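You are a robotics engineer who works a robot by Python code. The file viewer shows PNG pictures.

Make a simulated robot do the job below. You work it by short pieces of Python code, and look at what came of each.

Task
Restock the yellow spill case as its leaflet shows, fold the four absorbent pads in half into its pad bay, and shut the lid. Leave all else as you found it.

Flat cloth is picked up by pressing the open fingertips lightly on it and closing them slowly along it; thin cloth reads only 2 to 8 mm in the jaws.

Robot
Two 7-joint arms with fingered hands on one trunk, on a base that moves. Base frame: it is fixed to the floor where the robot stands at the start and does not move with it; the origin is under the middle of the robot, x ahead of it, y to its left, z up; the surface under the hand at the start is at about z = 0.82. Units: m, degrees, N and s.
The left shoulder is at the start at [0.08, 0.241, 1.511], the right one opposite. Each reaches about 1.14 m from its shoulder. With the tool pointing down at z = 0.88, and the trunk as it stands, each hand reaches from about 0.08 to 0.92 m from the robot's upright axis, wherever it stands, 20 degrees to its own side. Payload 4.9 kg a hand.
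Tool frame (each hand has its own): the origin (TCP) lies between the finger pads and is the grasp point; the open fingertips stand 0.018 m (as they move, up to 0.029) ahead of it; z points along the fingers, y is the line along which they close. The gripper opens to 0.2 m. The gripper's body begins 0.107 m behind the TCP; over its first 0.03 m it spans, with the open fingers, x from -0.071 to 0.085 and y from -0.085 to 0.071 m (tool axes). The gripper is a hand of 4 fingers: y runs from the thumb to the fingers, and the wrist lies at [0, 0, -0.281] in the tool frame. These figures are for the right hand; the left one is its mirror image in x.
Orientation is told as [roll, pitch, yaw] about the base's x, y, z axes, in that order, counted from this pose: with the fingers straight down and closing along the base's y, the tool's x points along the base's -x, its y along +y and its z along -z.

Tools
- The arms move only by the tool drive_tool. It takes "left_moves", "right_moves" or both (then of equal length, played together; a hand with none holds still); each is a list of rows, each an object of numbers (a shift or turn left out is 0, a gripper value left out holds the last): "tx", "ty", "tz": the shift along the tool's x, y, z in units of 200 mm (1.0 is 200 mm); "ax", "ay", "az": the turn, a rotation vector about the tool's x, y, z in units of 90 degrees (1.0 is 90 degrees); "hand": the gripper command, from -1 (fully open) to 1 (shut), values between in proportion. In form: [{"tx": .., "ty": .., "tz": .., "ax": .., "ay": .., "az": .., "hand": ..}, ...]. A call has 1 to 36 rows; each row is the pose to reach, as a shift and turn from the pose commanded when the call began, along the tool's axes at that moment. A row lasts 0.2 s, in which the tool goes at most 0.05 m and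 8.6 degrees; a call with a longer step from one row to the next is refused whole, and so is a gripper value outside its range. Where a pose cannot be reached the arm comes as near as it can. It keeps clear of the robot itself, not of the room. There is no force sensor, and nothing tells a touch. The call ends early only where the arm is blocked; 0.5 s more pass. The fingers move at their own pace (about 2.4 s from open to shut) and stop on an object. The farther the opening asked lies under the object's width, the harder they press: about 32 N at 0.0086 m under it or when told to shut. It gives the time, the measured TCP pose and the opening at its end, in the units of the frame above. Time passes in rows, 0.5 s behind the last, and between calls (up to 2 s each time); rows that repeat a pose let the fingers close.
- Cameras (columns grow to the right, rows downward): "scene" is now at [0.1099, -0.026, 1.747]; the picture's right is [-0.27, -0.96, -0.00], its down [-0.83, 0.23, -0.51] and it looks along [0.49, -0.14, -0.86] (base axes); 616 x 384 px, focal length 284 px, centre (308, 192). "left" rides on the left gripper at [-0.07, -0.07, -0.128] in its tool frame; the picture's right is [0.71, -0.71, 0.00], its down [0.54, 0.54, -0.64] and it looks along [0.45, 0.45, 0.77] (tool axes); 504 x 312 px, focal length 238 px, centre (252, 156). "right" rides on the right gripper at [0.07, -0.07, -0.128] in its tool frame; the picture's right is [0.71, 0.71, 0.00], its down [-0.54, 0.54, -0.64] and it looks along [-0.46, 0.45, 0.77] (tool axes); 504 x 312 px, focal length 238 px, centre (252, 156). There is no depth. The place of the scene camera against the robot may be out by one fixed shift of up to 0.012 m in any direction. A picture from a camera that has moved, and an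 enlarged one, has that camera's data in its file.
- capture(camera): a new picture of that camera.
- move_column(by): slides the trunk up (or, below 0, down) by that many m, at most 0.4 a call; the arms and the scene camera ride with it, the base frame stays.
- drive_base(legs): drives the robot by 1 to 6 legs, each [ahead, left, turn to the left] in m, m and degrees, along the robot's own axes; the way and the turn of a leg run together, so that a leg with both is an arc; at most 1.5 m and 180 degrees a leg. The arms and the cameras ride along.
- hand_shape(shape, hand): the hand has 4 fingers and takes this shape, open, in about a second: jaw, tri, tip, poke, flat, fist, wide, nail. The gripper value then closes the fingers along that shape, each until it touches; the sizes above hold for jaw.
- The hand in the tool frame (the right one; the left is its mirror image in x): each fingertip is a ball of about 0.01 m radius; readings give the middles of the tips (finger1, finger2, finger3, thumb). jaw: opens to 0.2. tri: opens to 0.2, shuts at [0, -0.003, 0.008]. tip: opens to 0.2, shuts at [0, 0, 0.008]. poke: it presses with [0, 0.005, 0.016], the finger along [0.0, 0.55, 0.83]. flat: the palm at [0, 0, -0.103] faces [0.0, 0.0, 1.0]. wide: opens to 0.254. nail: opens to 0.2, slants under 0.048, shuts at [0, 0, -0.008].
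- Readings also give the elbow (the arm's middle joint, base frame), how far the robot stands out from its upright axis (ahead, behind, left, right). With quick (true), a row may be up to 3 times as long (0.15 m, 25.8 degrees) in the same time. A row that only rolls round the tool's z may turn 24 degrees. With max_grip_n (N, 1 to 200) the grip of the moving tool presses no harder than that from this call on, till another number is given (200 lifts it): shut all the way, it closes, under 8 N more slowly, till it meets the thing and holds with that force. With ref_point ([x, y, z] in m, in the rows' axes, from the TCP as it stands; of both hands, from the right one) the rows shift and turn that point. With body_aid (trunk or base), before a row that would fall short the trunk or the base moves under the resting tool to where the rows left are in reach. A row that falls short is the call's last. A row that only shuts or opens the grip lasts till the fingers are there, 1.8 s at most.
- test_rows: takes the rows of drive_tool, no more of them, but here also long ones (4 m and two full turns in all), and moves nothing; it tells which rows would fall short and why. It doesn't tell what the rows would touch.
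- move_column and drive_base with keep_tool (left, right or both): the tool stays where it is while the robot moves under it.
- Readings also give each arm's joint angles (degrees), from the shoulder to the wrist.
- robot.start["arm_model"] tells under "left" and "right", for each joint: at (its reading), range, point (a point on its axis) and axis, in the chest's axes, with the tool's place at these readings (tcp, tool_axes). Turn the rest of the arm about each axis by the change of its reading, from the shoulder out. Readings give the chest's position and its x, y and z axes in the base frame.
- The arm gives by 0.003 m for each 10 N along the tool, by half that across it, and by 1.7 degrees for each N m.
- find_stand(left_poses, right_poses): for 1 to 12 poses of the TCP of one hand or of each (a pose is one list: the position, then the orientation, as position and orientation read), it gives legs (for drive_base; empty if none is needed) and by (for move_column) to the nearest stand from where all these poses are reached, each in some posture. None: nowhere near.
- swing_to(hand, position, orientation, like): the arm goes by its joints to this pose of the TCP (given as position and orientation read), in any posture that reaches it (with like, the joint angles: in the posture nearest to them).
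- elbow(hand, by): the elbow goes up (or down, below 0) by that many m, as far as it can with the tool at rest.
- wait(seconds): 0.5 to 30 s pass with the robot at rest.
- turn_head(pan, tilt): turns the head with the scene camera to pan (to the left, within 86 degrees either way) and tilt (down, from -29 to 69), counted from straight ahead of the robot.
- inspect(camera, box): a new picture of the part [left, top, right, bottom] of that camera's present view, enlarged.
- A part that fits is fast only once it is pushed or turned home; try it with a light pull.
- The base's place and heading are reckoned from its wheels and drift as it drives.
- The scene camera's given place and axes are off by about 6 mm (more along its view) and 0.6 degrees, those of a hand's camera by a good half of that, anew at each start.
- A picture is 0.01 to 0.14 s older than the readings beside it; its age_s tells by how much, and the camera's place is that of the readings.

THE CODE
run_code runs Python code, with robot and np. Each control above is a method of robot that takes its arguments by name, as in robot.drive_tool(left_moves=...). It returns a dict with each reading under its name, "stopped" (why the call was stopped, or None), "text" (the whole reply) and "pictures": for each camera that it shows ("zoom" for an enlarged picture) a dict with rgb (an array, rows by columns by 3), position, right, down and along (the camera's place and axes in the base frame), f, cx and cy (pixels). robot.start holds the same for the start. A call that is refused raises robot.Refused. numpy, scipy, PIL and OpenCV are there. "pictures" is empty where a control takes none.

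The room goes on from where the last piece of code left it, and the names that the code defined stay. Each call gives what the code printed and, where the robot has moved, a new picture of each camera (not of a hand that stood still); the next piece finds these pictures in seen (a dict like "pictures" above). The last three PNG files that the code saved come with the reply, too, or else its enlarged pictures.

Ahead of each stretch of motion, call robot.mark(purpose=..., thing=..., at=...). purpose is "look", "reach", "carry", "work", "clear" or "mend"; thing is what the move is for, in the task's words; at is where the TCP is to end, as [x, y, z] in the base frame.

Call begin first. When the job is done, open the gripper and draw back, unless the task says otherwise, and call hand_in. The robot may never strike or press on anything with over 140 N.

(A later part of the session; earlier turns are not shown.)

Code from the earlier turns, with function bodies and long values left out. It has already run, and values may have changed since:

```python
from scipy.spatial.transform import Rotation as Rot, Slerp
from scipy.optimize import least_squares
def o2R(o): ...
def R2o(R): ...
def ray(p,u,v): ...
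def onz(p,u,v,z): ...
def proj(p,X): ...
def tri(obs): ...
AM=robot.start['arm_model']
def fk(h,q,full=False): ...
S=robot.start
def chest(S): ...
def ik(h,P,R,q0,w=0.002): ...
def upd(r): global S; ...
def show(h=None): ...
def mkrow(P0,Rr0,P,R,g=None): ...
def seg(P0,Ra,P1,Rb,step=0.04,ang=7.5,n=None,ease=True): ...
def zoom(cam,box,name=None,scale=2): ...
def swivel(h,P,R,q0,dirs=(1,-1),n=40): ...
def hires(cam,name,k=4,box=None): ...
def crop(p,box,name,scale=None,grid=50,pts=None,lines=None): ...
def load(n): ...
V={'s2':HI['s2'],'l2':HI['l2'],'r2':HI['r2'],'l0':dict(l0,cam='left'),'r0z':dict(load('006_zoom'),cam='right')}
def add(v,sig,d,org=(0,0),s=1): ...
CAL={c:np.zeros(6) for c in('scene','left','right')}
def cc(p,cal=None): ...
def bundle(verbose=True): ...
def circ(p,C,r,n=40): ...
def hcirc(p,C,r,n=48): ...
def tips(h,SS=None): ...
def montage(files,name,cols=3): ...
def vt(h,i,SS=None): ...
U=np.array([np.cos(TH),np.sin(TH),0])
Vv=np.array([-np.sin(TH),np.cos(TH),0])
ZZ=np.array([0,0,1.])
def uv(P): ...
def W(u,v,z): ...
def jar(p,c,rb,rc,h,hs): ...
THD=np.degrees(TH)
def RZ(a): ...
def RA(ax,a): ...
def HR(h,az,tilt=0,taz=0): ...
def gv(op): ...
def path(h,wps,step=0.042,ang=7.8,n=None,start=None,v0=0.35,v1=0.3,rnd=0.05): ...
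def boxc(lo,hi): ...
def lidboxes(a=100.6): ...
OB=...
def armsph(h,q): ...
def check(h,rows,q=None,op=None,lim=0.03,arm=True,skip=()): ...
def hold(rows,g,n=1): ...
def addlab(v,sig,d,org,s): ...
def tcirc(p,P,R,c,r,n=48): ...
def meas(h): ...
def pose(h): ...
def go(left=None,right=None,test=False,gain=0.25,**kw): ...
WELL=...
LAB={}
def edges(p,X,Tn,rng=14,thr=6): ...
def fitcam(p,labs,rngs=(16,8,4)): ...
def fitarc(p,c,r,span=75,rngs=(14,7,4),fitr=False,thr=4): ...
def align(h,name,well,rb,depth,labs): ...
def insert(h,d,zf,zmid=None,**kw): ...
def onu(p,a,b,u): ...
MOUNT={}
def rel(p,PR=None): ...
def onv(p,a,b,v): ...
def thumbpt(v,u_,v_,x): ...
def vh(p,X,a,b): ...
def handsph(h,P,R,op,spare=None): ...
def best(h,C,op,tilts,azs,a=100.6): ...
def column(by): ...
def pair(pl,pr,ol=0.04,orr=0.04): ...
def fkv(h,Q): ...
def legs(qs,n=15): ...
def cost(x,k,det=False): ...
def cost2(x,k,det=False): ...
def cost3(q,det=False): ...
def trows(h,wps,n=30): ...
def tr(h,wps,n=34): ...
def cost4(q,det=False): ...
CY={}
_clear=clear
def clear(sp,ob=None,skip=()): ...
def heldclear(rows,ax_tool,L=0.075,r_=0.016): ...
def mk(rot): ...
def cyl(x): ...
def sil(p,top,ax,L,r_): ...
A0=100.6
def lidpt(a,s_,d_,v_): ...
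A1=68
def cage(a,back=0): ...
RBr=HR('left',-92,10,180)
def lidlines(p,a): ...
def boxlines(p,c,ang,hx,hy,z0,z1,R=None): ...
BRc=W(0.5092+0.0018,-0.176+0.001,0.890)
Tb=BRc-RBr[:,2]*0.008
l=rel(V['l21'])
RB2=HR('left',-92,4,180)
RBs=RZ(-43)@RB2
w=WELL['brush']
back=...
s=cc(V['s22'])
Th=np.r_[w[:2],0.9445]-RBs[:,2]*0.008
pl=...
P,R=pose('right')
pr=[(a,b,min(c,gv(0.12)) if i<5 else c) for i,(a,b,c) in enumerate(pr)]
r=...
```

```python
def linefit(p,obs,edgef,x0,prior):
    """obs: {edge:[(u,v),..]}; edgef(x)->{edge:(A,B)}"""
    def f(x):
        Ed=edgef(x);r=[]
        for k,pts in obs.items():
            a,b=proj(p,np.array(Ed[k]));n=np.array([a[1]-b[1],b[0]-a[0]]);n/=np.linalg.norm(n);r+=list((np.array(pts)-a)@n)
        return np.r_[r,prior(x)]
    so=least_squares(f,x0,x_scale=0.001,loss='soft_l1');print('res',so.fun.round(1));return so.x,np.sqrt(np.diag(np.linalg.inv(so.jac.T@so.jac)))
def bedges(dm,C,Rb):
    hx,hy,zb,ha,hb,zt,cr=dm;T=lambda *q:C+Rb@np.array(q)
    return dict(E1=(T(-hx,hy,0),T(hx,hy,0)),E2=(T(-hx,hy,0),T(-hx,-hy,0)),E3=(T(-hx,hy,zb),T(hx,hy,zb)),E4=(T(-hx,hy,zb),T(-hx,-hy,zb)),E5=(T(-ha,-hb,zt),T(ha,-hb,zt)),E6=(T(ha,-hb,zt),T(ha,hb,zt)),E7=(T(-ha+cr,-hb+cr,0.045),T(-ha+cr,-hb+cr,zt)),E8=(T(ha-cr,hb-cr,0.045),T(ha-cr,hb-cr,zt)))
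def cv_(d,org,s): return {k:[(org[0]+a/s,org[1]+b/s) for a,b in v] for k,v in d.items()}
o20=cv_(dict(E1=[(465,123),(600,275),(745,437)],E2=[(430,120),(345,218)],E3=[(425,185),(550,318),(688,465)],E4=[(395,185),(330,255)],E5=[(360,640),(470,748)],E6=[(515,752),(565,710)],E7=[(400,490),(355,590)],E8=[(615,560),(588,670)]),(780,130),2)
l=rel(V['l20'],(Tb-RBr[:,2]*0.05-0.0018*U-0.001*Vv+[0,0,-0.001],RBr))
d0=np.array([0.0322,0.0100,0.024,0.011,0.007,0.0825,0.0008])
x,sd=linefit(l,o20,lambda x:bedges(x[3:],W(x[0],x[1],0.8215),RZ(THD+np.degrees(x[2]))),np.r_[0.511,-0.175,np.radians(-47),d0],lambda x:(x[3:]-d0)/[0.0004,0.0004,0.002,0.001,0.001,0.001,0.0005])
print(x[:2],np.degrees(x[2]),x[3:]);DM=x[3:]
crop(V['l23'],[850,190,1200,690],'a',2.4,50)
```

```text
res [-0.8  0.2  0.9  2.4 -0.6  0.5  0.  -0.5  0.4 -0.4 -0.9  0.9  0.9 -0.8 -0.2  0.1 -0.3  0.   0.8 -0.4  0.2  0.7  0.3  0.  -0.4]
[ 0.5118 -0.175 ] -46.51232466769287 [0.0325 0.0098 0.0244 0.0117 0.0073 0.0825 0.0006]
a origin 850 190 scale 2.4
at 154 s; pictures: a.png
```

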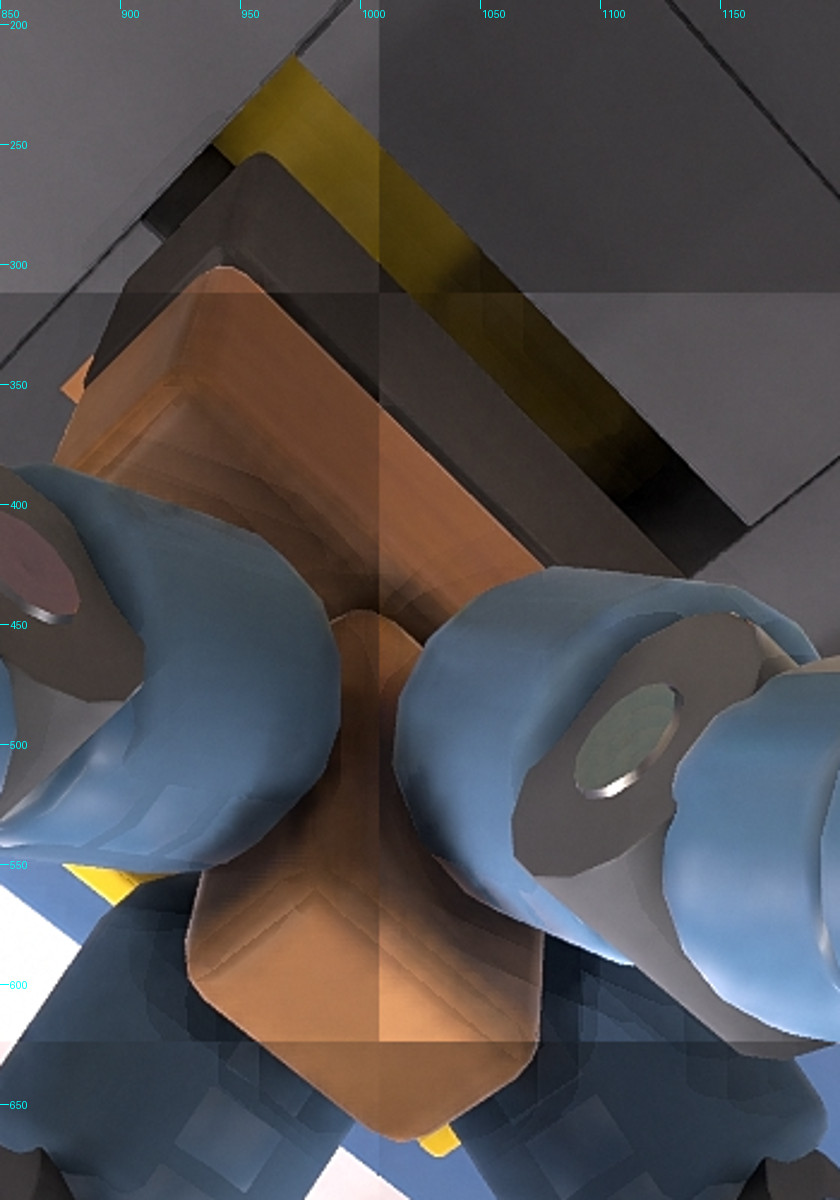

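```python
pl_=fitcam(V['l23'],['scr','pH','bags'],rngs=(10,6,4))
print('slot corners',uv(onz(pl_,850+296/2.4,190+56/2.4,0.8564)),uv(onz(pl_,850+750/2.4,190+526/2.4,0.8564)),uv(onz(pl_,850+141/2.4,190+219/2.4,0.8564)))
o23=cv_(dict(E1=[(285,168),(480,363),(680,571)],E2=[(245,160),(140,266)],E3=[(255,281),(400,425),(535,560)],E4=[(205,275),(95,381)],E5=[(215,1007),(375,1131)],E6=[(435,1130),(510,1083)],E7=[(201,880),(188,930)],E8=[(543,945),(539,1030)]),(850,190),2.4)
P,R=pose('left');C0=P+R[:,2]*0.008
def bp(x): Rb=Rot.from_rotvec(x[3:]).as_matrix()@RZ(THD-90);return C0+x[:3]-Rb[:,2]*0.0685,Rb
x,sd=linefit(pl_,o23,lambda x:bedges(DM,*bp(x)),np.zeros(6),lambda x:x[:3]/[0.003,0.003,0.001])
Cb,Rb=bp(x);print('bottom centre',uv(Cb),'rot uv deg',np.degrees(uv(x[3:])),'shift',uv(x[:3]),'sd',sd[:3],np.degrees(sd[3:]))
ps_=fitcam(V['s23'],['acid','eye','scr','bags'],rngs=(5,4,3))
def blines(p,C,Rb,hx,hy,z0,z1):
    ring=lambda z:np.array([C+Rb@[hx*i,hy*j,z] for i,j in((1,1),(1,-1),(-1,-1),(-1,1),(1,1))]);A,B=ring(z0),ring(z1)
    return [proj(p,A),proj(p,B)]+[proj(p,np.array([A[i],B[i]])) for i in range(4)]
crop(V['s23'],[1500,1130,1640,1250],'a',7,50,lines=blines(ps_,Cb,Rb,DM[0],DM[1],0,0.043))
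```

```text
camera fix mm [-1.1 -1.2  0.1] deg [-0.04  0.01 -0.04] edges 66 / 96 median res 0.56
slot corners [ 0.1805 -0.3731  0.8564] [ 0.1804 -0.4409  0.8564] [ 0.1578 -0.3731  0.8564]
res [ 0.6 -0.8  0.1 -0.  -0.2 -0.4 -0.1  0.5 -0.1  0.4  0.7 -0.1 -0.5  0.  -0.4  0.3 -0.3 -0.2 -0.8  0.1  0.4]
bottom centre [ 0.1688 -0.4055  0.8768] rot uv deg [ 0.2832 -1.3898 -0.7176] shift [-0.0022  0.0006  0.0004] sd [0.0003 0.0003 0.0005] [0.2758 0.1988 0.2862]
camera fix mm [-0.  -0.1  0.1] deg [-0.02 -0.01 -0.03] edges 111 / 128 median res 0.05
a origin 1500 1130 scale 7
at 154 s; pictures: a.png
```

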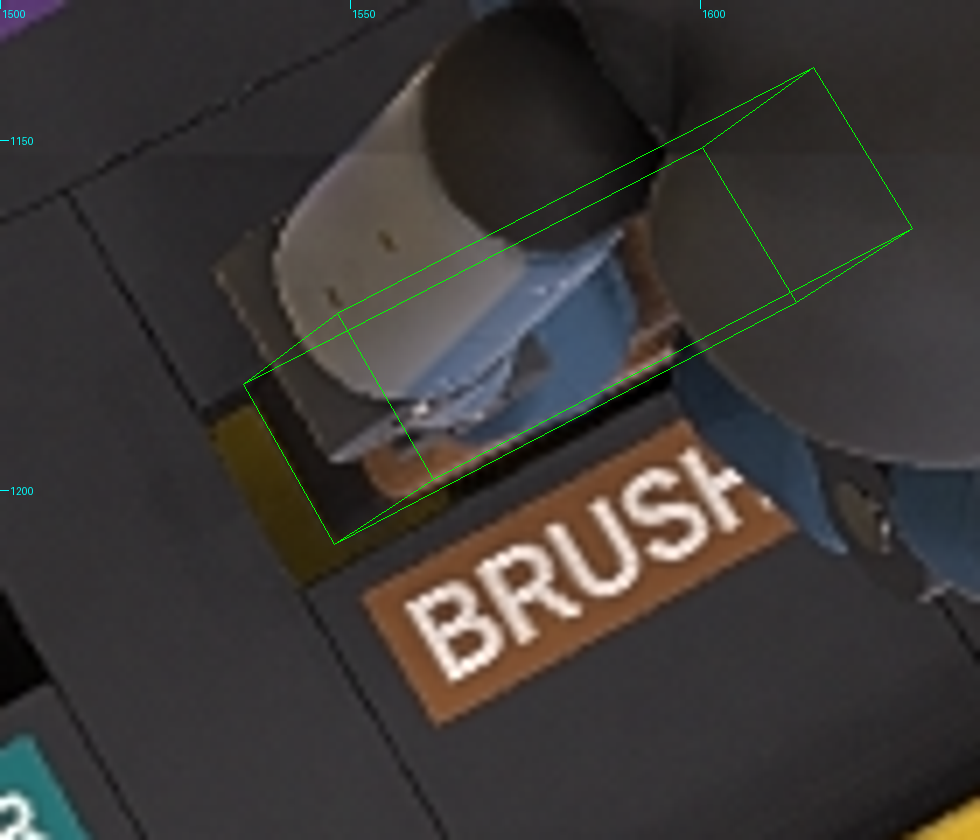

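```python
def seat(h,Cb,rv,slot,floor=0.8268):
    P,R=pose(h);dR=Rot.from_rotvec(-rv).as_matrix();Pn=np.r_[slot[:2],Cb[2]]+dR@(P-Cb);Rn=dR@R;D=Cb[2]-floor
    rows=[(Pn*0.6+P*0.4-[0,0,0.003],Slerp([0,1],Rot.from_matrix([R,Rn]))(0.6).as_matrix(),1.0),(Pn-[0,0,0.007],Rn,1.0)]+[(Pn-[0,0,D*t],Rn,1.0) for t in(0.27,0.41,0.57,0.73,0.88,1)]
    check(h,rows,op=0.036,lim=0.02,arm=False)
    r=go(**{h:rows},gain=0);print(S[h+'_fingertips']);return r
r=seat('left',Cb,x[3:],W(0.1692,-0.4070,0))
z=zoom('left',[170,50,350,190],'a',2)
```

```text
left 8 rows; close: {} ik err 0 q [-35.  57. -99.  70.  64. -73. -59.] elbow 
left 8 rows; at uv [ 0.1716 -0.408   0.9038] err mm [-0.4 -0.   1. ] deg [ 0.2 -0.   0.1] open 0.0156 q [-37.6, 53.3, -97.2, 61.4, 64.0, -68.2, -63.7] elbow uv [ 0.331 -0.065  1.359] t 156.0
["left joints allow a turn about the tool's z of: [110.0, -250.0]"]
[[-0.0198, -0.0002, 0.0064], [0.0007, 0.0154, 0.0078], [0.0183, 0.0001, 0.0074], [0.0007, -0.0153, 0.007]]
at 156 s; pictures: scene, left, a.png
```

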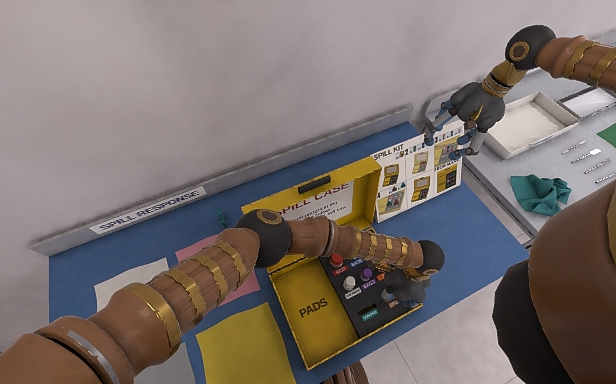

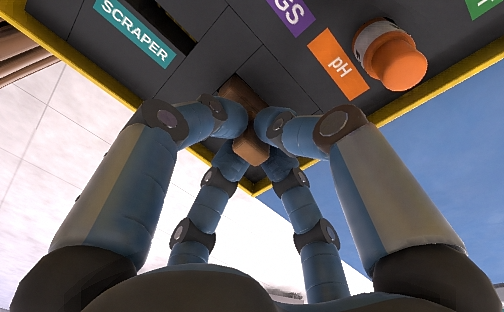

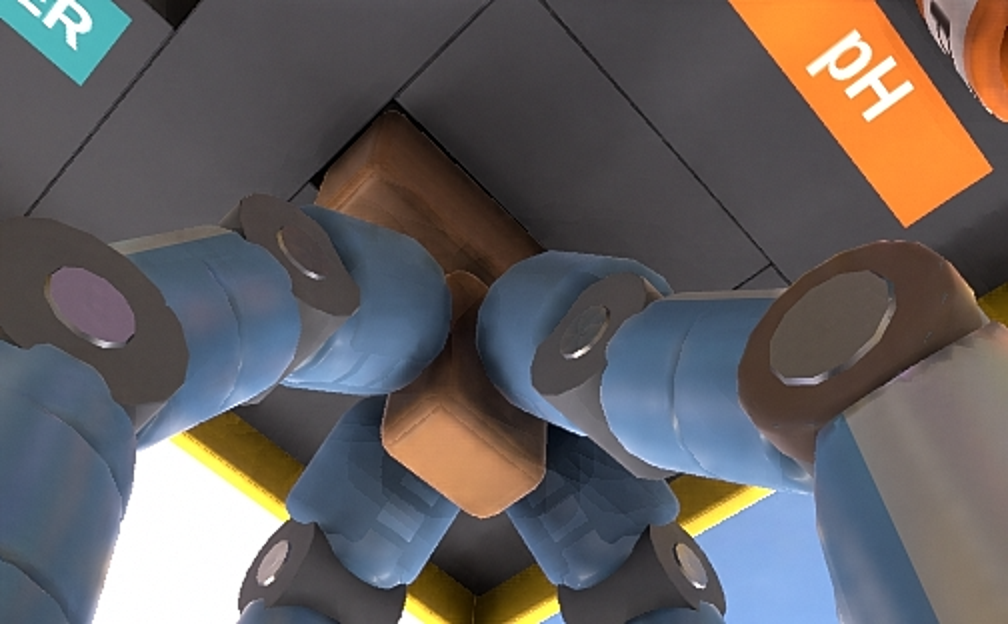

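```python
robot.mark(purpose='clear',thing='brush',at=(pose('left')[0]+[0,0,0.08]).tolist())
r=go(left=[(*pose('left'),gv(0.04))],gain=0.2)
CY['brush']=(0.169,-0.407,0.014,0.91)
l=cc(V['l2']);A=onz(l,983,606,0.8215);B=onz(l,1103,589,0.8215);print(uv(A),uv(B));ang=np.degrees(np.arctan2(*uv(B-A)[[1,0]]))
SC=(A+B)/2-0.0055*Vv+0.001*Vv;print(uv(SC),ang)
RS=HR('left',-135+ang);sP=np.r_[SC[:2],0.900];P,R=pose('left')
pa=path('left',[(P+[0,0,0.06],),(W(0.20,-0.27,1.01),RS),(W(0.28,0.02,1.02),RS,gv(0.052)),(W(0.45,0.11,1.02),),(W(0.62,0.08,1.01),),(sP+[0,0,0.085],),(sP+[0,0,0.045],)],rnd=0.04)
check('left',pa+[(sP,RS,0.5)],op=0.05)
robot.mark(purpose='reach',thing='scraper',at=sP.tolist())
r=go(left=pa)
V['l24']=hires('left','l24',box=[130,0,370,230]);l=rel(V['l24'])
crop(V['l24'],[780,130,1260,660],'a',2,50,lines=boxlines(l,SC,ang,0.0325,0.0055,0.8215,0.872)+boxlines(l,SC,ang,0.014,0.0055,0.872,0.904))
```

```text
left 1 rows; at uv [ 0.1717 -0.408   0.9036] err mm [-0.3 -0.   0.8] deg [ 0.2 -0.3  0.1] open 0.0396 q [-37.6, 53.3, -97.2, 61.4, 64.0, -68.2, -63.7] elbow uv [ 0.331 -0.065  1.359] t 157.3
["left joints allow a turn about the tool's z of: [110.0, -250.0]"]
[0.6706 0.0353 0.8215] [0.7374 0.0358 0.8215]
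[0.704  0.031  0.8215] 0.48127137952934573
left 26 rows; close: {'brush': (0.009, 0)} ik err 0.0 q [  20.   73. -133.   67.   90.  -44. -116.] elbow [0.54 0.27 1.48]
left 25 rows; at uv [0.7008 0.0294 0.9455] err mm [-3.2 -1.6  0.5] deg [ 0.  0. -0.] open 0.0518 q [26.6, 74.3, -125.8, 76.0, 80.8, -51.9, -112.3] elbow uv [0.534 0.314 1.486] t 162.9
["left joints allow a turn about the tool's z of: [60.0, -310.0]"]
a origin 780 130 scale 2
at 163 s; pictures: scene, left, a.png
```

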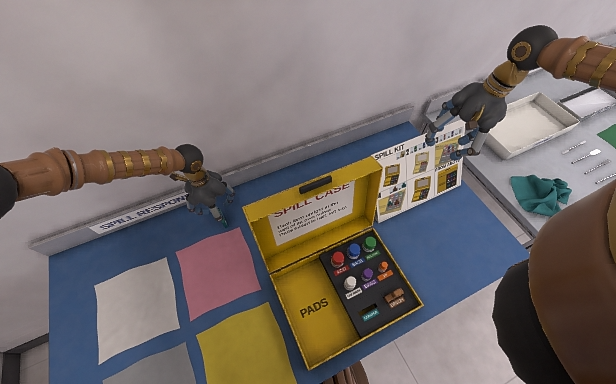

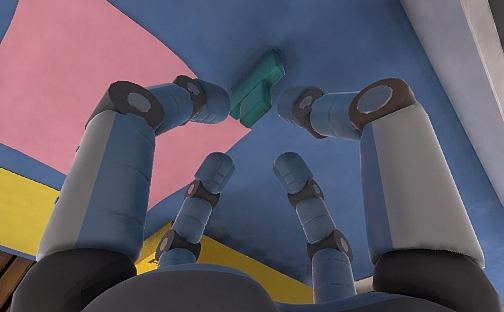

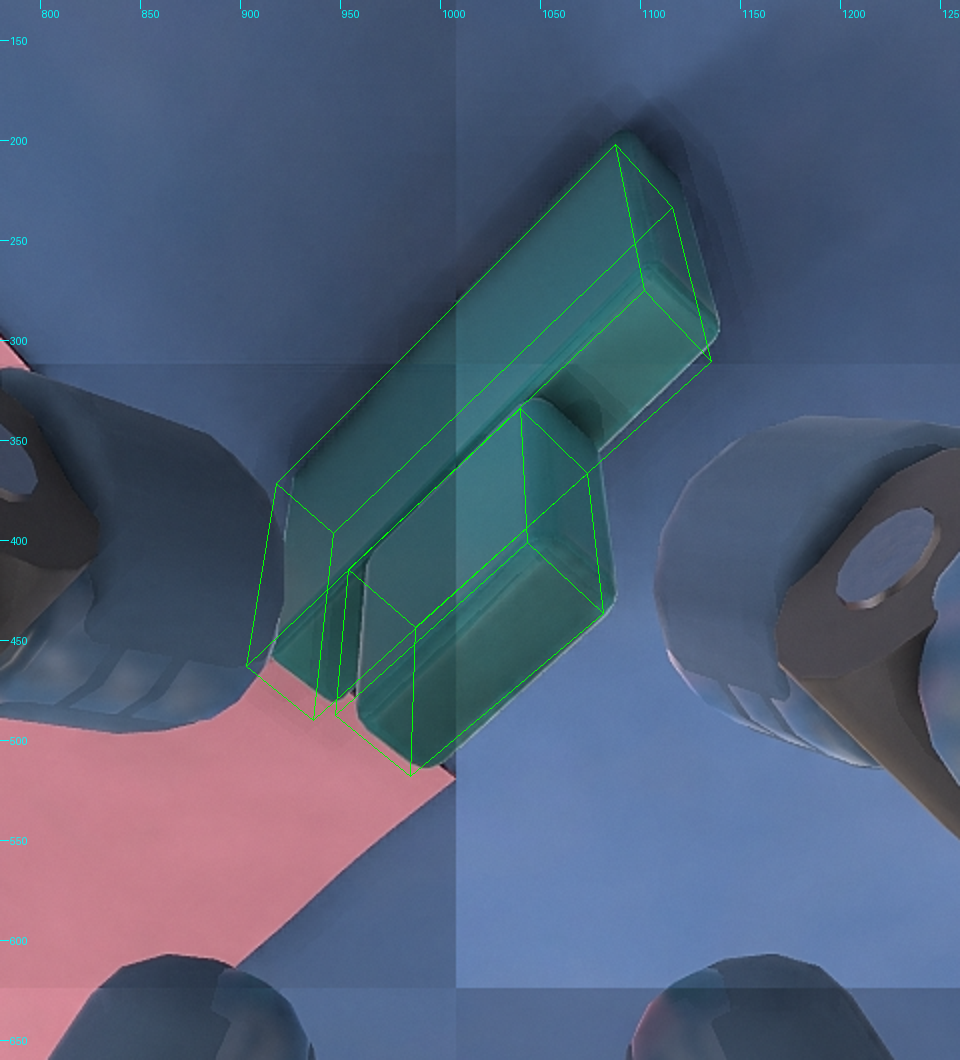

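```python
PR24=pose('left')
sP=np.r_[(SC+0.0027*U)[:2],0.899]
r=go(left=hold(path('left',[(sP,RS)],step=0.02),1.0),max_grip_n=14);print(S['left_fingertips'])
z=zoom('left',[190,50,320,180],'c',1.5)
if 0.004<S['left_opening']<0.03:
    w=WELL['scr'];RS2=HR('left',-45)
    p2=path('left',[(sP+[0,0,0.05],),(W(0.62,0.09,1.01),HR('left',-125)),(W(0.44,0.11,1.02),HR('left',-100)),(W(0.27,0.02,1.02),HR('left',-75)),(W(0.19,-0.2,1.01),HR('left',-50)),(np.r_[w[:2],0.985],RS2),(np.r_[w[:2],0.951],RS2)],rnd=0.04)
    check('left',p2,op=0.02)
    robot.mark(purpose='carry',thing='scraper',at=[float(w[0]),float(w[1]),0.904])
    r=go(left=p2);print(S['left_fingertips'])
    V['l25']=hires('left','l25');V['s25']=hires('scene','s25',box=[250,150,460,380])
    crop(V['l25'],[850,190,1200,690],'a',2.4,50);crop(V['s25'],[1300,900,1800,1400],'b',1.5,50)
```

```text
left 5 rows; at uv [0.707  0.0309 0.8993] err mm [ 0.4 -0.1  0.3] deg [ 0.  0. -0.] open 0.022 q [24.3, 69.6, -126.1, 67.9, 81.2, -49.7, -116.3] elbow uv [0.523 0.294 1.45 ] t 165.6
["left joints allow a turn about the tool's z of: [50.0, -310.0]"]
[[-0.0191, 0.0001, 0.0078], [0.0005, 0.0244, 0.0091], [0.0146, 0.0001, 0.008], [0.0003, -0.0247, 0.0087]]
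left 23 rows; close: {} ik err 0.0 q [-18.  28. -81.  90.  27. -94.  20.] elbow [0.29 0.09 1.24]
left 23 rows; at uv [ 0.1667 -0.3055  0.9501] err mm [-2.3  1.  -0.9] deg [ 0.1  0.  -0.3] open 0.0193 q [-16.1, 29.9, -85.6, 91.2, 29.8, -93.3, 22.3] elbow uv [0.308 0.087 1.244] t 171.0
["left joints allow a turn about the tool's z of: [230.0, -170.0]"]
[[-0.0143, -0.0001, 0.0074], [-0.0009, 0.0218, 0.0084], [0.012, -0.0006, 0.0084], [0.0004, -0.022, 0.0076]]
a origin 850 190 scale 2.4
b origin 1300 900 scale 1.5
at 171 s; pictures: scene, left, c.png, a.png, b.png
```

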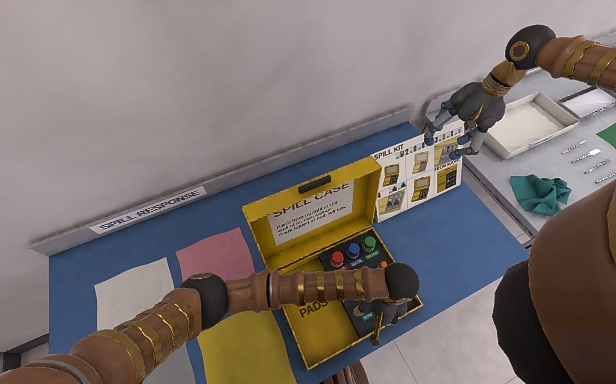

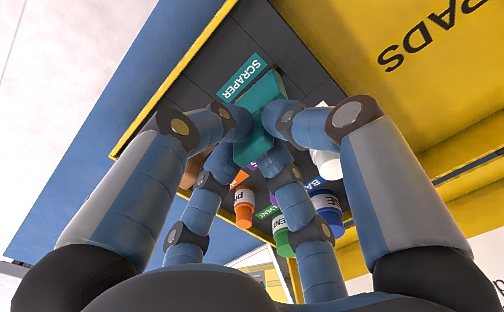

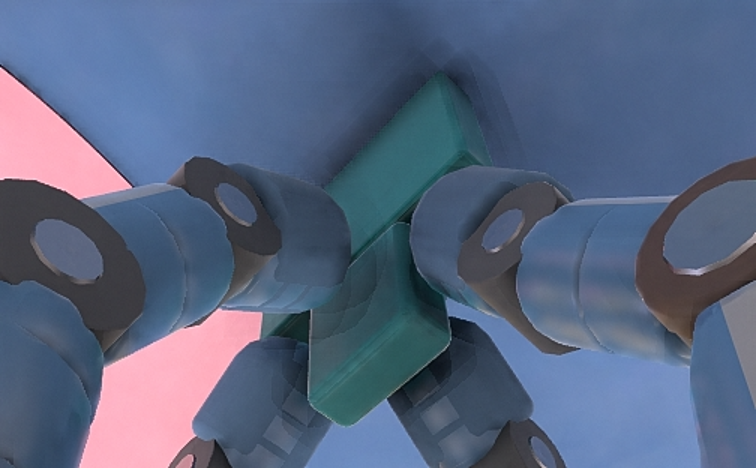

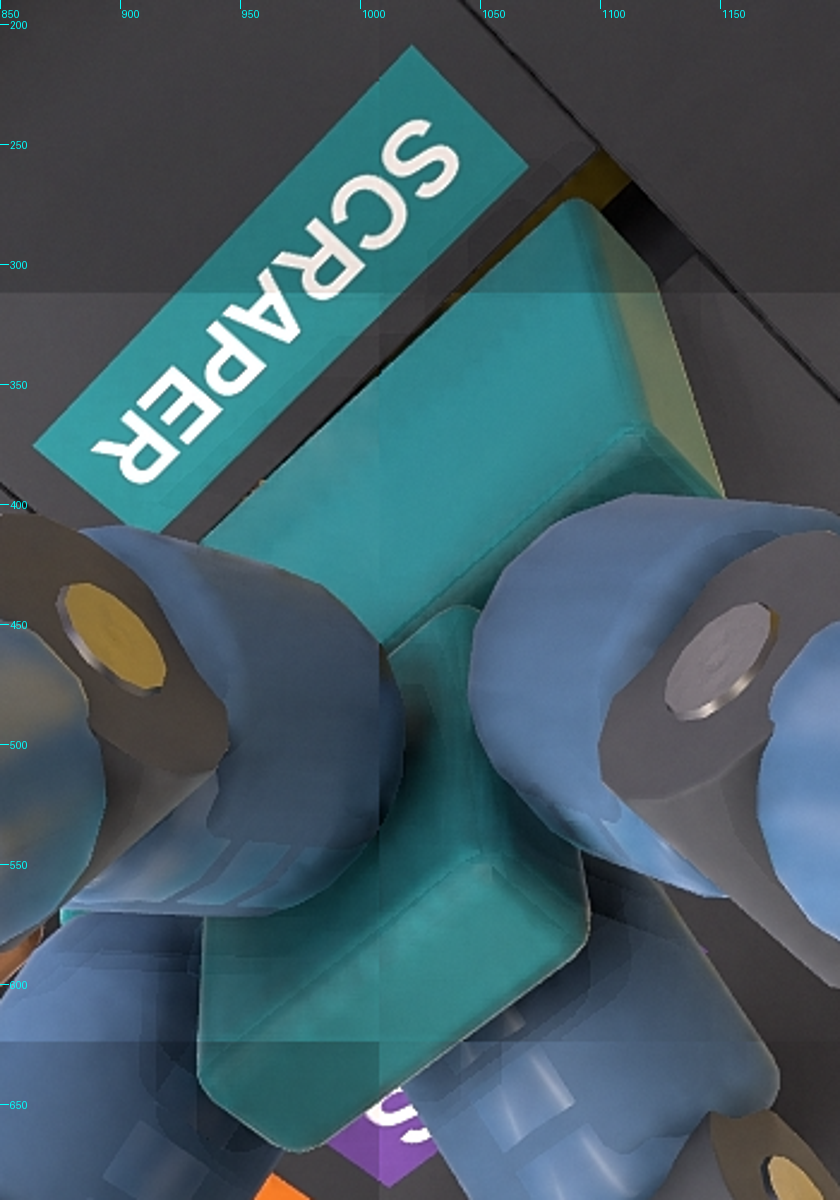

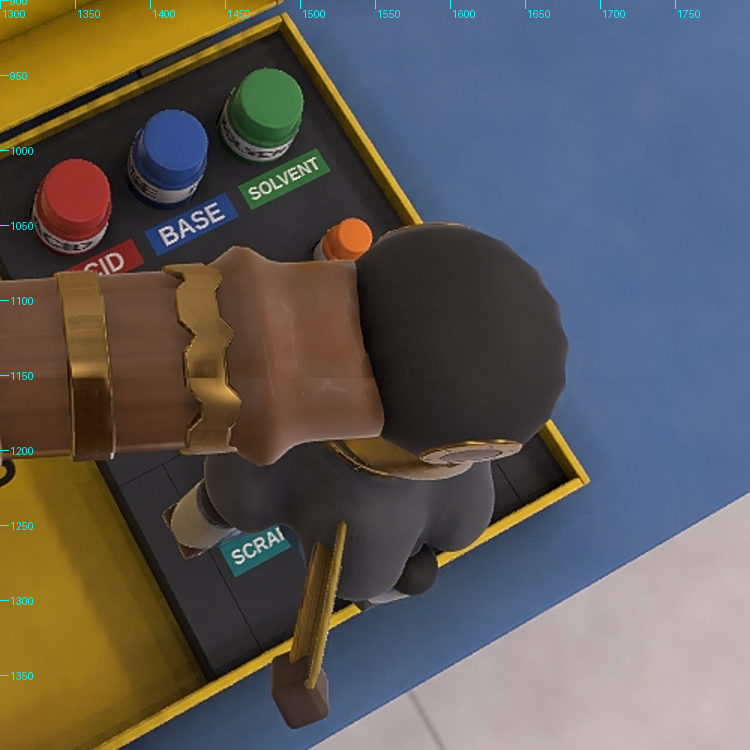

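```python
def sedges(dm,C,Rb):
    hx,hy,zb,ha,hb,zt,cr=dm;T=lambda *q:C+Rb@np.array(q)
    return dict(E1=(T(-hx,hy,0),T(hx,hy,0)),E2=(T(hx,hy,0),T(hx,-hy,0)),E3=(T(hx-cr,-hy+cr,0),T(hx-cr,-hy+cr,zb)),E4=(T(-hx,-hy,zb),T(hx,-hy,zb)),E5=(T(-ha,-hb,zt),T(ha,-hb,zt)),E6=(T(-ha,-hb,zt),T(-ha,hb,zt)),E7=(T(-ha+cr,hb-cr,zb),T(-ha+cr,hb-cr,zt)),E8=(T(ha-cr,-hb+cr,zb),T(ha-cr,-hb+cr,zt)))
o24=cv_(dict(E1=[(300,470),(460,292),(610,137)],E2=[(635,133),(672,177)],E3=[(685,205),(716,315)],E4=[(708,345),(605,445)],E5=[(600,617),(445,762)],E6=[(368,728),(412,763)],E7=[(366,580),(357,695)],E8=[(599,470),(614,580)]),(780,130),2)
d0=np.array([0.0325,0.0056,0.045,0.014,0.0056,0.0825,0.0005])
x,sd=linefit(rel(V['l24'],PR24),o24,lambda x:sedges(x[3:],W(x[0],x[1],0.8215),RZ(THD+np.degrees(x[2]))),np.r_[0.7067,0.031,0,d0],lambda x:(x[3:]-d0)/[0.0004,0.0004,0.004,0.001,0.001,0.001,0.0005])
print(x[:2],np.degrees(x[2]),x[3:]);DS=x[3:]
pl_=fitcam(V['l25'],['scr','solv'],rngs=(10,6,4))
print('slot corners',uv(onz(pl_,850+597/2.4,190+147/2.4,0.8564)),uv(onz(pl_,850+697/2.4,190+252/2.4,0.8564)),uv(onz(pl_,850+385/2.4,190+367/2.4,0.8564)))
o25=cv_(dict(E1=[(555,207),(385,372),(210,537)],E2=[(590,205),(645,267)],E3=[(660,300),(720,485)],E5=[(570,963),(325,1142)],E6=[(210,1098),(280,1147)],E7=[(205,930),(198,1065)],E8=[(583,870),(590,925)]),(850,190),2.4)
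P,R=pose('left');C0=P+R[:,2]*0.008
def bp(x): Rb=Rot.from_rotvec(x[3:]).as_matrix()@RZ(THD+90);return C0+x[:3]-Rb[:,2]*0.0697,Rb
x,sd=linefit(pl_,o25,lambda x:sedges(DS,*bp(x)),np.zeros(6),lambda x:x[:3]/[0.003,0.003,0.001])
Cb,Rb=bp(x);print('bottom centre',uv(Cb),'rot uv deg',np.degrees(uv(x[3:])),'shift',uv(x[:3]),'sd',sd[:3],np.degrees(sd[3:]))
crop(V['l25'],[850,190,1200,690],'a',2,50,lines=blines(pl_,Cb,Rb,DS[0],DS[1],0,DS[2])+blines(pl_,Cb,Rb,DS[3],DS[4],DS[2],DS[5])+[proj(pl_,np.r_[LAB['scr'],LAB['scr'][:1]])])
```

```text
res [ 0.3 -1.7  0.5 -1.2  0.8  0.2 -0.4  0.   0.  -0.6  0.8  0.1 -0.4  0.  -0.   0.4 -0.2  0.9  0.7  0.6  0.4 -0.1  0.9 -0.2]
[0.7061 0.0308] 2.566940986320433 [0.0328 0.0059 0.0473 0.0144 0.0055 0.0834 0.0004]
camera fix mm [-3.2 -0.1  2.3] deg [-0.08 -0.15  0.7 ] edges 46 / 64 median res 0.55
slot corners [ 0.1611 -0.2724  0.8564] [ 0.1759 -0.2721  0.8564] [ 0.1625 -0.3026  0.8564]
res [-1.2  0.3  0.4 -0.2  0.4 -0.1 -0.2  0.6 -1.1 -0.5 -0.   0.1  0.4 -1.  -0.  -1.9  0.5  2.7]
bottom centre [ 0.1624 -0.3059  0.8758] rot uv deg [-1.6003  0.59   -0.75  ] shift [-0.0053  0.0023  0.0027] sd [0.0004 0.0003 0.0006] [0.2224 0.2491 0.4559]
a origin 850 190 scale 2
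at 171 s; pictures: a.png
```

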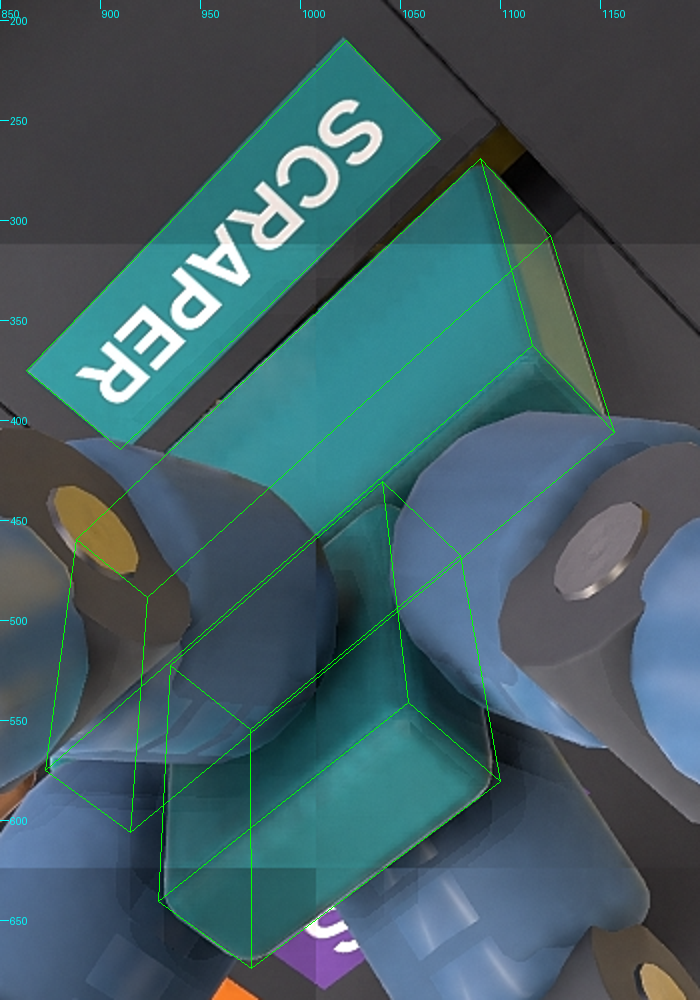

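```python
def fitpts(p0,X,uvs,sp=0.0012,sr=0.003):
    def cam(x):
        R=Rot.from_rotvec(x[3:]).as_matrix();return dict(p0,position=p0['position']+x[:3],right=R@p0['right'],down=R@p0['down'],along=R@p0['along'])
    f=lambda x:np.r_[((proj(cam(x),np.array(X))-np.array(uvs))/1.2).ravel(),x[:3]/sp,x[3:]/sr]
    so=least_squares(f,np.zeros(6),x_scale=0.001);print('fix',(uv(so.x[:3])*1000).round(1),np.degrees(so.x[3:]).round(2),'res',so.fun[:-6].round(1));return cam(so.x)
cvp=lambda a,b:(850+a/2.4,190+b/2.4)
X=[LAB['scr'][0],LAB['scr'][3],LAB['scr'][2],W(0.1619,-0.2725,0.8564),W(0.1762,-0.2725,0.8564),LAB['bags'][0]*0+LAB['bags'][1]]
pts=[cvp(529,167),cvp(412,44),cvp(33,445),cvp(597,147),cvp(697,252)]
print(proj(cc(V['l25']),LAB['bags']),cvp(390,1187))
for base in(cc(V['l25']),rel(V['l25'])):
    pl_=fitpts(base,X[:5],pts)
    C0=pl_['position']-R@(MOUNT['left'][0]+MOUNT['left'][1]@CAL['left'][:3])+R[:,2]*0.008
    x,sd=linefit(pl_,o25,lambda x:sedges(DS,*bp(x)),np.zeros(6),lambda x:x[:3]/[0.003,0.003,0.001])
    Cb,Rb=bp(x);print('bottom centre',uv(Cb),'rot uv deg',np.degrees(uv(x[3:])),'shift',uv(x[:3]))
```

```text
[[1141.4807  585.9282]
 [1007.4589  685.148 ]
 [ 971.8157  659.9602]
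 [1105.9411  555.7817]] (1012.5, 684.5833333333334)
fix [-1.   0.   1.1] [-0.07  0.06  0.01] res [-0.5 -1.2  0.1  0.1 -0.8  0.9  1.   0.5 -0.1 -0.2]
res [-1.2  0.3  0.4 -0.2  0.4 -0.1 -0.2  0.6 -1.1 -0.5 -0.   0.1  0.3 -1.  -0.  -0.6  0.2  2.4]
bottom centre [ 0.163  -0.3065  0.8743] rot uv deg [-1.5723  0.7919 -1.4214] shift [-0.0017  0.001   0.0024]
fix [-2.2  1.  -0.4] [ 0.06  0.2  -0.1 ] res [-0.5 -1.1  0.4  0.1 -0.7 -0.2  0.9  0.8 -0.4  0.1]
res [-1.2  0.3  0.4 -0.2  0.4 -0.1 -0.2  0.6 -1.1 -0.5 -0.   0.1  0.3 -1.  -0.  -0.7  0.2  2.3]
bottom centre [ 0.163  -0.3062  0.8751] rot uv deg [-1.698   1.0077 -1.1831] shift [-0.002   0.0011  0.0023]
at 171 s; pictures: none, as the robot has not moved
```

```python
rv=np.radians(-1.6*U+0.85*Vv-1.3*ZZ)
r=seat('left',W(0.163,-0.3063,0.8742),rv,W(0.169,-0.3065,0))
z=zoom('left',[170,50,350,190],'a',2)
```

```text
left 8 rows; close: {} ik err 0 q [-16.  30. -86.  91.  30. -93.  22.] elbow 
left 8 rows; at uv [ 0.1737 -0.3069  0.9026] err mm [ 0.4  1.6 -0.8] deg [-0.   0.1  0.2] open 0.0193 q [-19.3, 29.2, -84.2, 83.4, 28.8, -88.7, 22.2] elbow uv [0.294 0.081 1.241] t 173.1
["left joints allow a turn about the tool's z of: [220.0, -170.0]"]
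[[-0.0132, 0.0002, 0.0083], [-0.0009, 0.0218, 0.0084], [0.012, -0.0006, 0.0084], [0.0004, -0.022, 0.0076]]
at 173 s; pictures: scene, left, a.png
```

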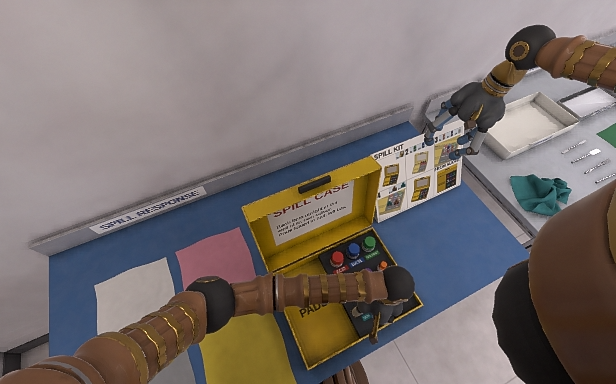

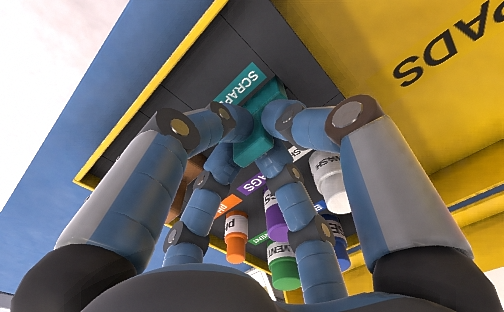

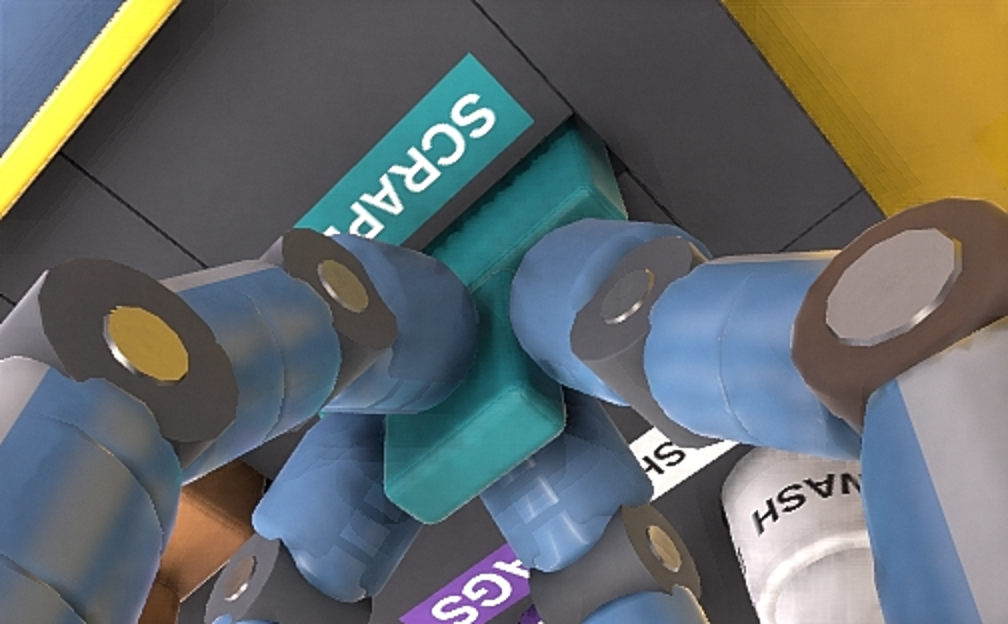

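```python
robot.mark(purpose='clear',thing='scraper',at=(pose('left')[0]+[0,0,0.08]).tolist())
r=go(left=[(*pose('left'),gv(0.048))],gain=0.2)
CY['scr']=(0.169,-0.3065,0.016,0.91)
s=cc(V['s22']);print('foam left edge',uv(onz(s,1275,1020,0.8564)),uv(onz(s,1441,1349,0.8564)))
l=cc(V['l0']);print('floor things',[uv(onz(l,*x,0)).round(2) for x in((298,243),(352,187),(340,225),(380,255))])
l=cc(V['l23']);print('free floor l23',[uv(onz(l,*x,0)).round(2) for x in((50,340),(20,560),(60,800),(650,1000),(1000,1000),(300,260))])
l=cc(V['r18']);print('r18',[uv(onz(l,*x,0)).round(2) for x in((958,940),(880,1000),(800,1200),(1100,1100),(1000,760))])
PADS=dict(yellow=((0.079,0.1135),(0.343,0.107)),grey=((0.080,0.4014),(0.3435,0.3927)),pink=((0.391,0.114),(0.654,0.106)),white=((0.3915,0.3996),(0.6546,0.3923)),bay=((0.121,-0.215),(0.385,-0.215)))
def trystand(du,dv,zs,hd):
    global S
    S0=S;S=dict(S0);S['chest position']=W(du,dv,zs).tolist();S['chest axes']=RZ(THD+hd).T.tolist();out=[]
    try:
        for n,(a,b) in PADS.items():
            qq={}
            for h,p,q0 in(('right',(a[0]+0.03,a[1]),[20,55,-90,100,55,-85,0]),('left',(b[0]-0.03,b[1]),[30,55,-90,100,55,-85,0])):
                q,e,el=ik(h,W(*p,0.84),HR(h,0),q0,w=0.01);rg=np.array(AM[h]['range']);qq[h]=q;out.append((n,h,q[:6].round().astype(int).tolist(),round(e,2)))
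            A=np.r_[armsph('left',qq['left']),handsph('left',W(b[0]-0.03,b[1],0.84),HR('left',0),0.06)];B=armsph('right',qq['right'])
            out.append(round(float((np.linalg.norm(A[:,None,:3]-B[None,:,:3],axis=2)-A[:,None,3]-B[None,:,3]).min()),2))
    finally:S=S0
    print((du,dv,zs,hd));[print('   ',out[i],out[i+1][1:],out[i+2]) for i in range(0,len(out),3)]
trystand(0,0,1.48,-9.75);trystand(-0.15,0.15,1.45,0);trystand(-0.12,0.1,1.45,10)
crop(V['l2'],[350,130,1000,760],'a',2,50)
```

```text
left 1 rows; at uv [ 0.1739 -0.307   0.9027] err mm [ 0.6  1.5 -0.7] deg [-0.1 -0.1  0.2] open 0.0479 q [-19.2, 29.2, -84.2, 83.5, 28.6, -88.7, 22.2] elbow uv [0.294 0.081 1.241] t 174.6
["left joints allow a turn about the tool's z of: [220.0, -170.0]"]
foam left edge [ 0.4043 -0.2429  0.8564] [ 0.1093 -0.2409  0.8564]
floor things [array([-1.12,  1.55,  0.  ]), array([-0.88,  0.63,  0.  ]), array([-1.22,  1.06,  0.  ]), array([-2.05,  1.21,  0.  ])]
free floor l23 [array([-1.04,  0.23,  0.  ]), array([-1.51,  0.18,  0.  ]), array([-2.19, -0.  ,  0.  ]), array([-1.93, -1.19,  0.  ]), array([-1.26, -1.71,  0.  ]), array([-0.69,  0.03,  0.  ])]
r18 [array([-2.12,  0.61,  0.  ]), array([-2.85,  1.08,  0.  ]), array([-8.07,  3.26,  0.  ]), array([-2.92,  0.24,  0.  ]), array([-1.18,  0.33,  0.  ])]
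(0, 0, 1.48, -9.75)
    ('yellow', 'right', [14, 26, -122, 118, 23, -102], np.float64(0.0)) ('left', [69, 55, -142, 132, 31, -84], np.float64(0.0)) 0.09
    ('grey', 'right', [-54, 48, -80, 72, 47, -85], np.float64(0.0)) ('left', [105, 79, -147, 130, 38, -60], np.float64(0.0)) 0.07
    ('pink', 'right', [7, 40, -94, 96, 40, -92], np.float64(0.0)) ('left', [55, 49, -102, 97, 48, -85], np.float64(0.0)) 0.06
    ('white', 'right', [-47, 59, -79, 41, 61, -74], np.float64(0.0)) ('left', [82, 59, -109, 95, 56, -77], np.float64(0.0)) -0.0
    ('bay', 'right', [65, 59, -147, 135, 38, -86], np.float64(0.46)) ('left', [13, 34, -93, 100, 34, -97], np.float64(0.0)) 0.02
(-0.15, 0.15, 1.45, 0)
    ('yellow', 'right', [48, 48, -134, 132, 32, -93], np.float64(0.0)) ('left', [30, 41, -100, 106, 41, -96], np.float64(0.0)) 0.09
    ('grey', 'right', [-9, 35, -88, 100, 36, -99], np.float64(0.0)) ('left', [70, 59, -120, 119, 48, -83], np.float64(0.0)) 0.06
    ('pink', 'right', [36, 48, -97, 98, 48, -90], np.float64(0.0)) ('left', [1, 61, -80, 46, 62, -76], np.float64(0.0)) 0.03
    ('white', 'right', [-10, 55, -81, 65, 55, -82], np.float64(0.0)) ('left', [34, 58, -86, 64, 59, -80], np.float64(0.0)) -0.01
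    ('bay', 'right', [91, 77, -142, 133, 41, -66], np.float64(0.0)) ('left', [-29, 59, -79, 49, 60, -78], np.float64(0.0)) 0.09
(-0.12, 0.1, 1.45, 10)
    ('yellow', 'right', [48, 45, -137, 133, 29, -96], np.float64(0.0)) ('left', [27, 42, -102, 108, 41, -96], np.float64(0.0)) 0.08
    ('grey', 'right', [-9, 35, -85, 98, 36, -99], np.float64(0.0)) ('left', [64, 58, -119, 117, 49, -83], np.float64(0.0)) 0.05
    ('pink', 'right', [46, 46, -102, 105, 45, -92], np.float64(0.0)) ('left', [-5, 61, -81, 46, 62, -76], np.float64(0.0)) 0.02
    ('white', 'right', [-3, 52, -81, 71, 52, -85], np.float64(0.0)) ('left', [25, 59, -85, 60, 60, -79], np.float64(0.0)) -0.02
    ('bay', 'right', [107, 73, -147, 138, 36, -73], np.float64(0.15)) ('left', [-32, 57, -81, 58, 57, -80], np.float64(0.0)) 0.07
a origin 350 130 scale 2
at 175 s; pictures: scene, left, a.png
```

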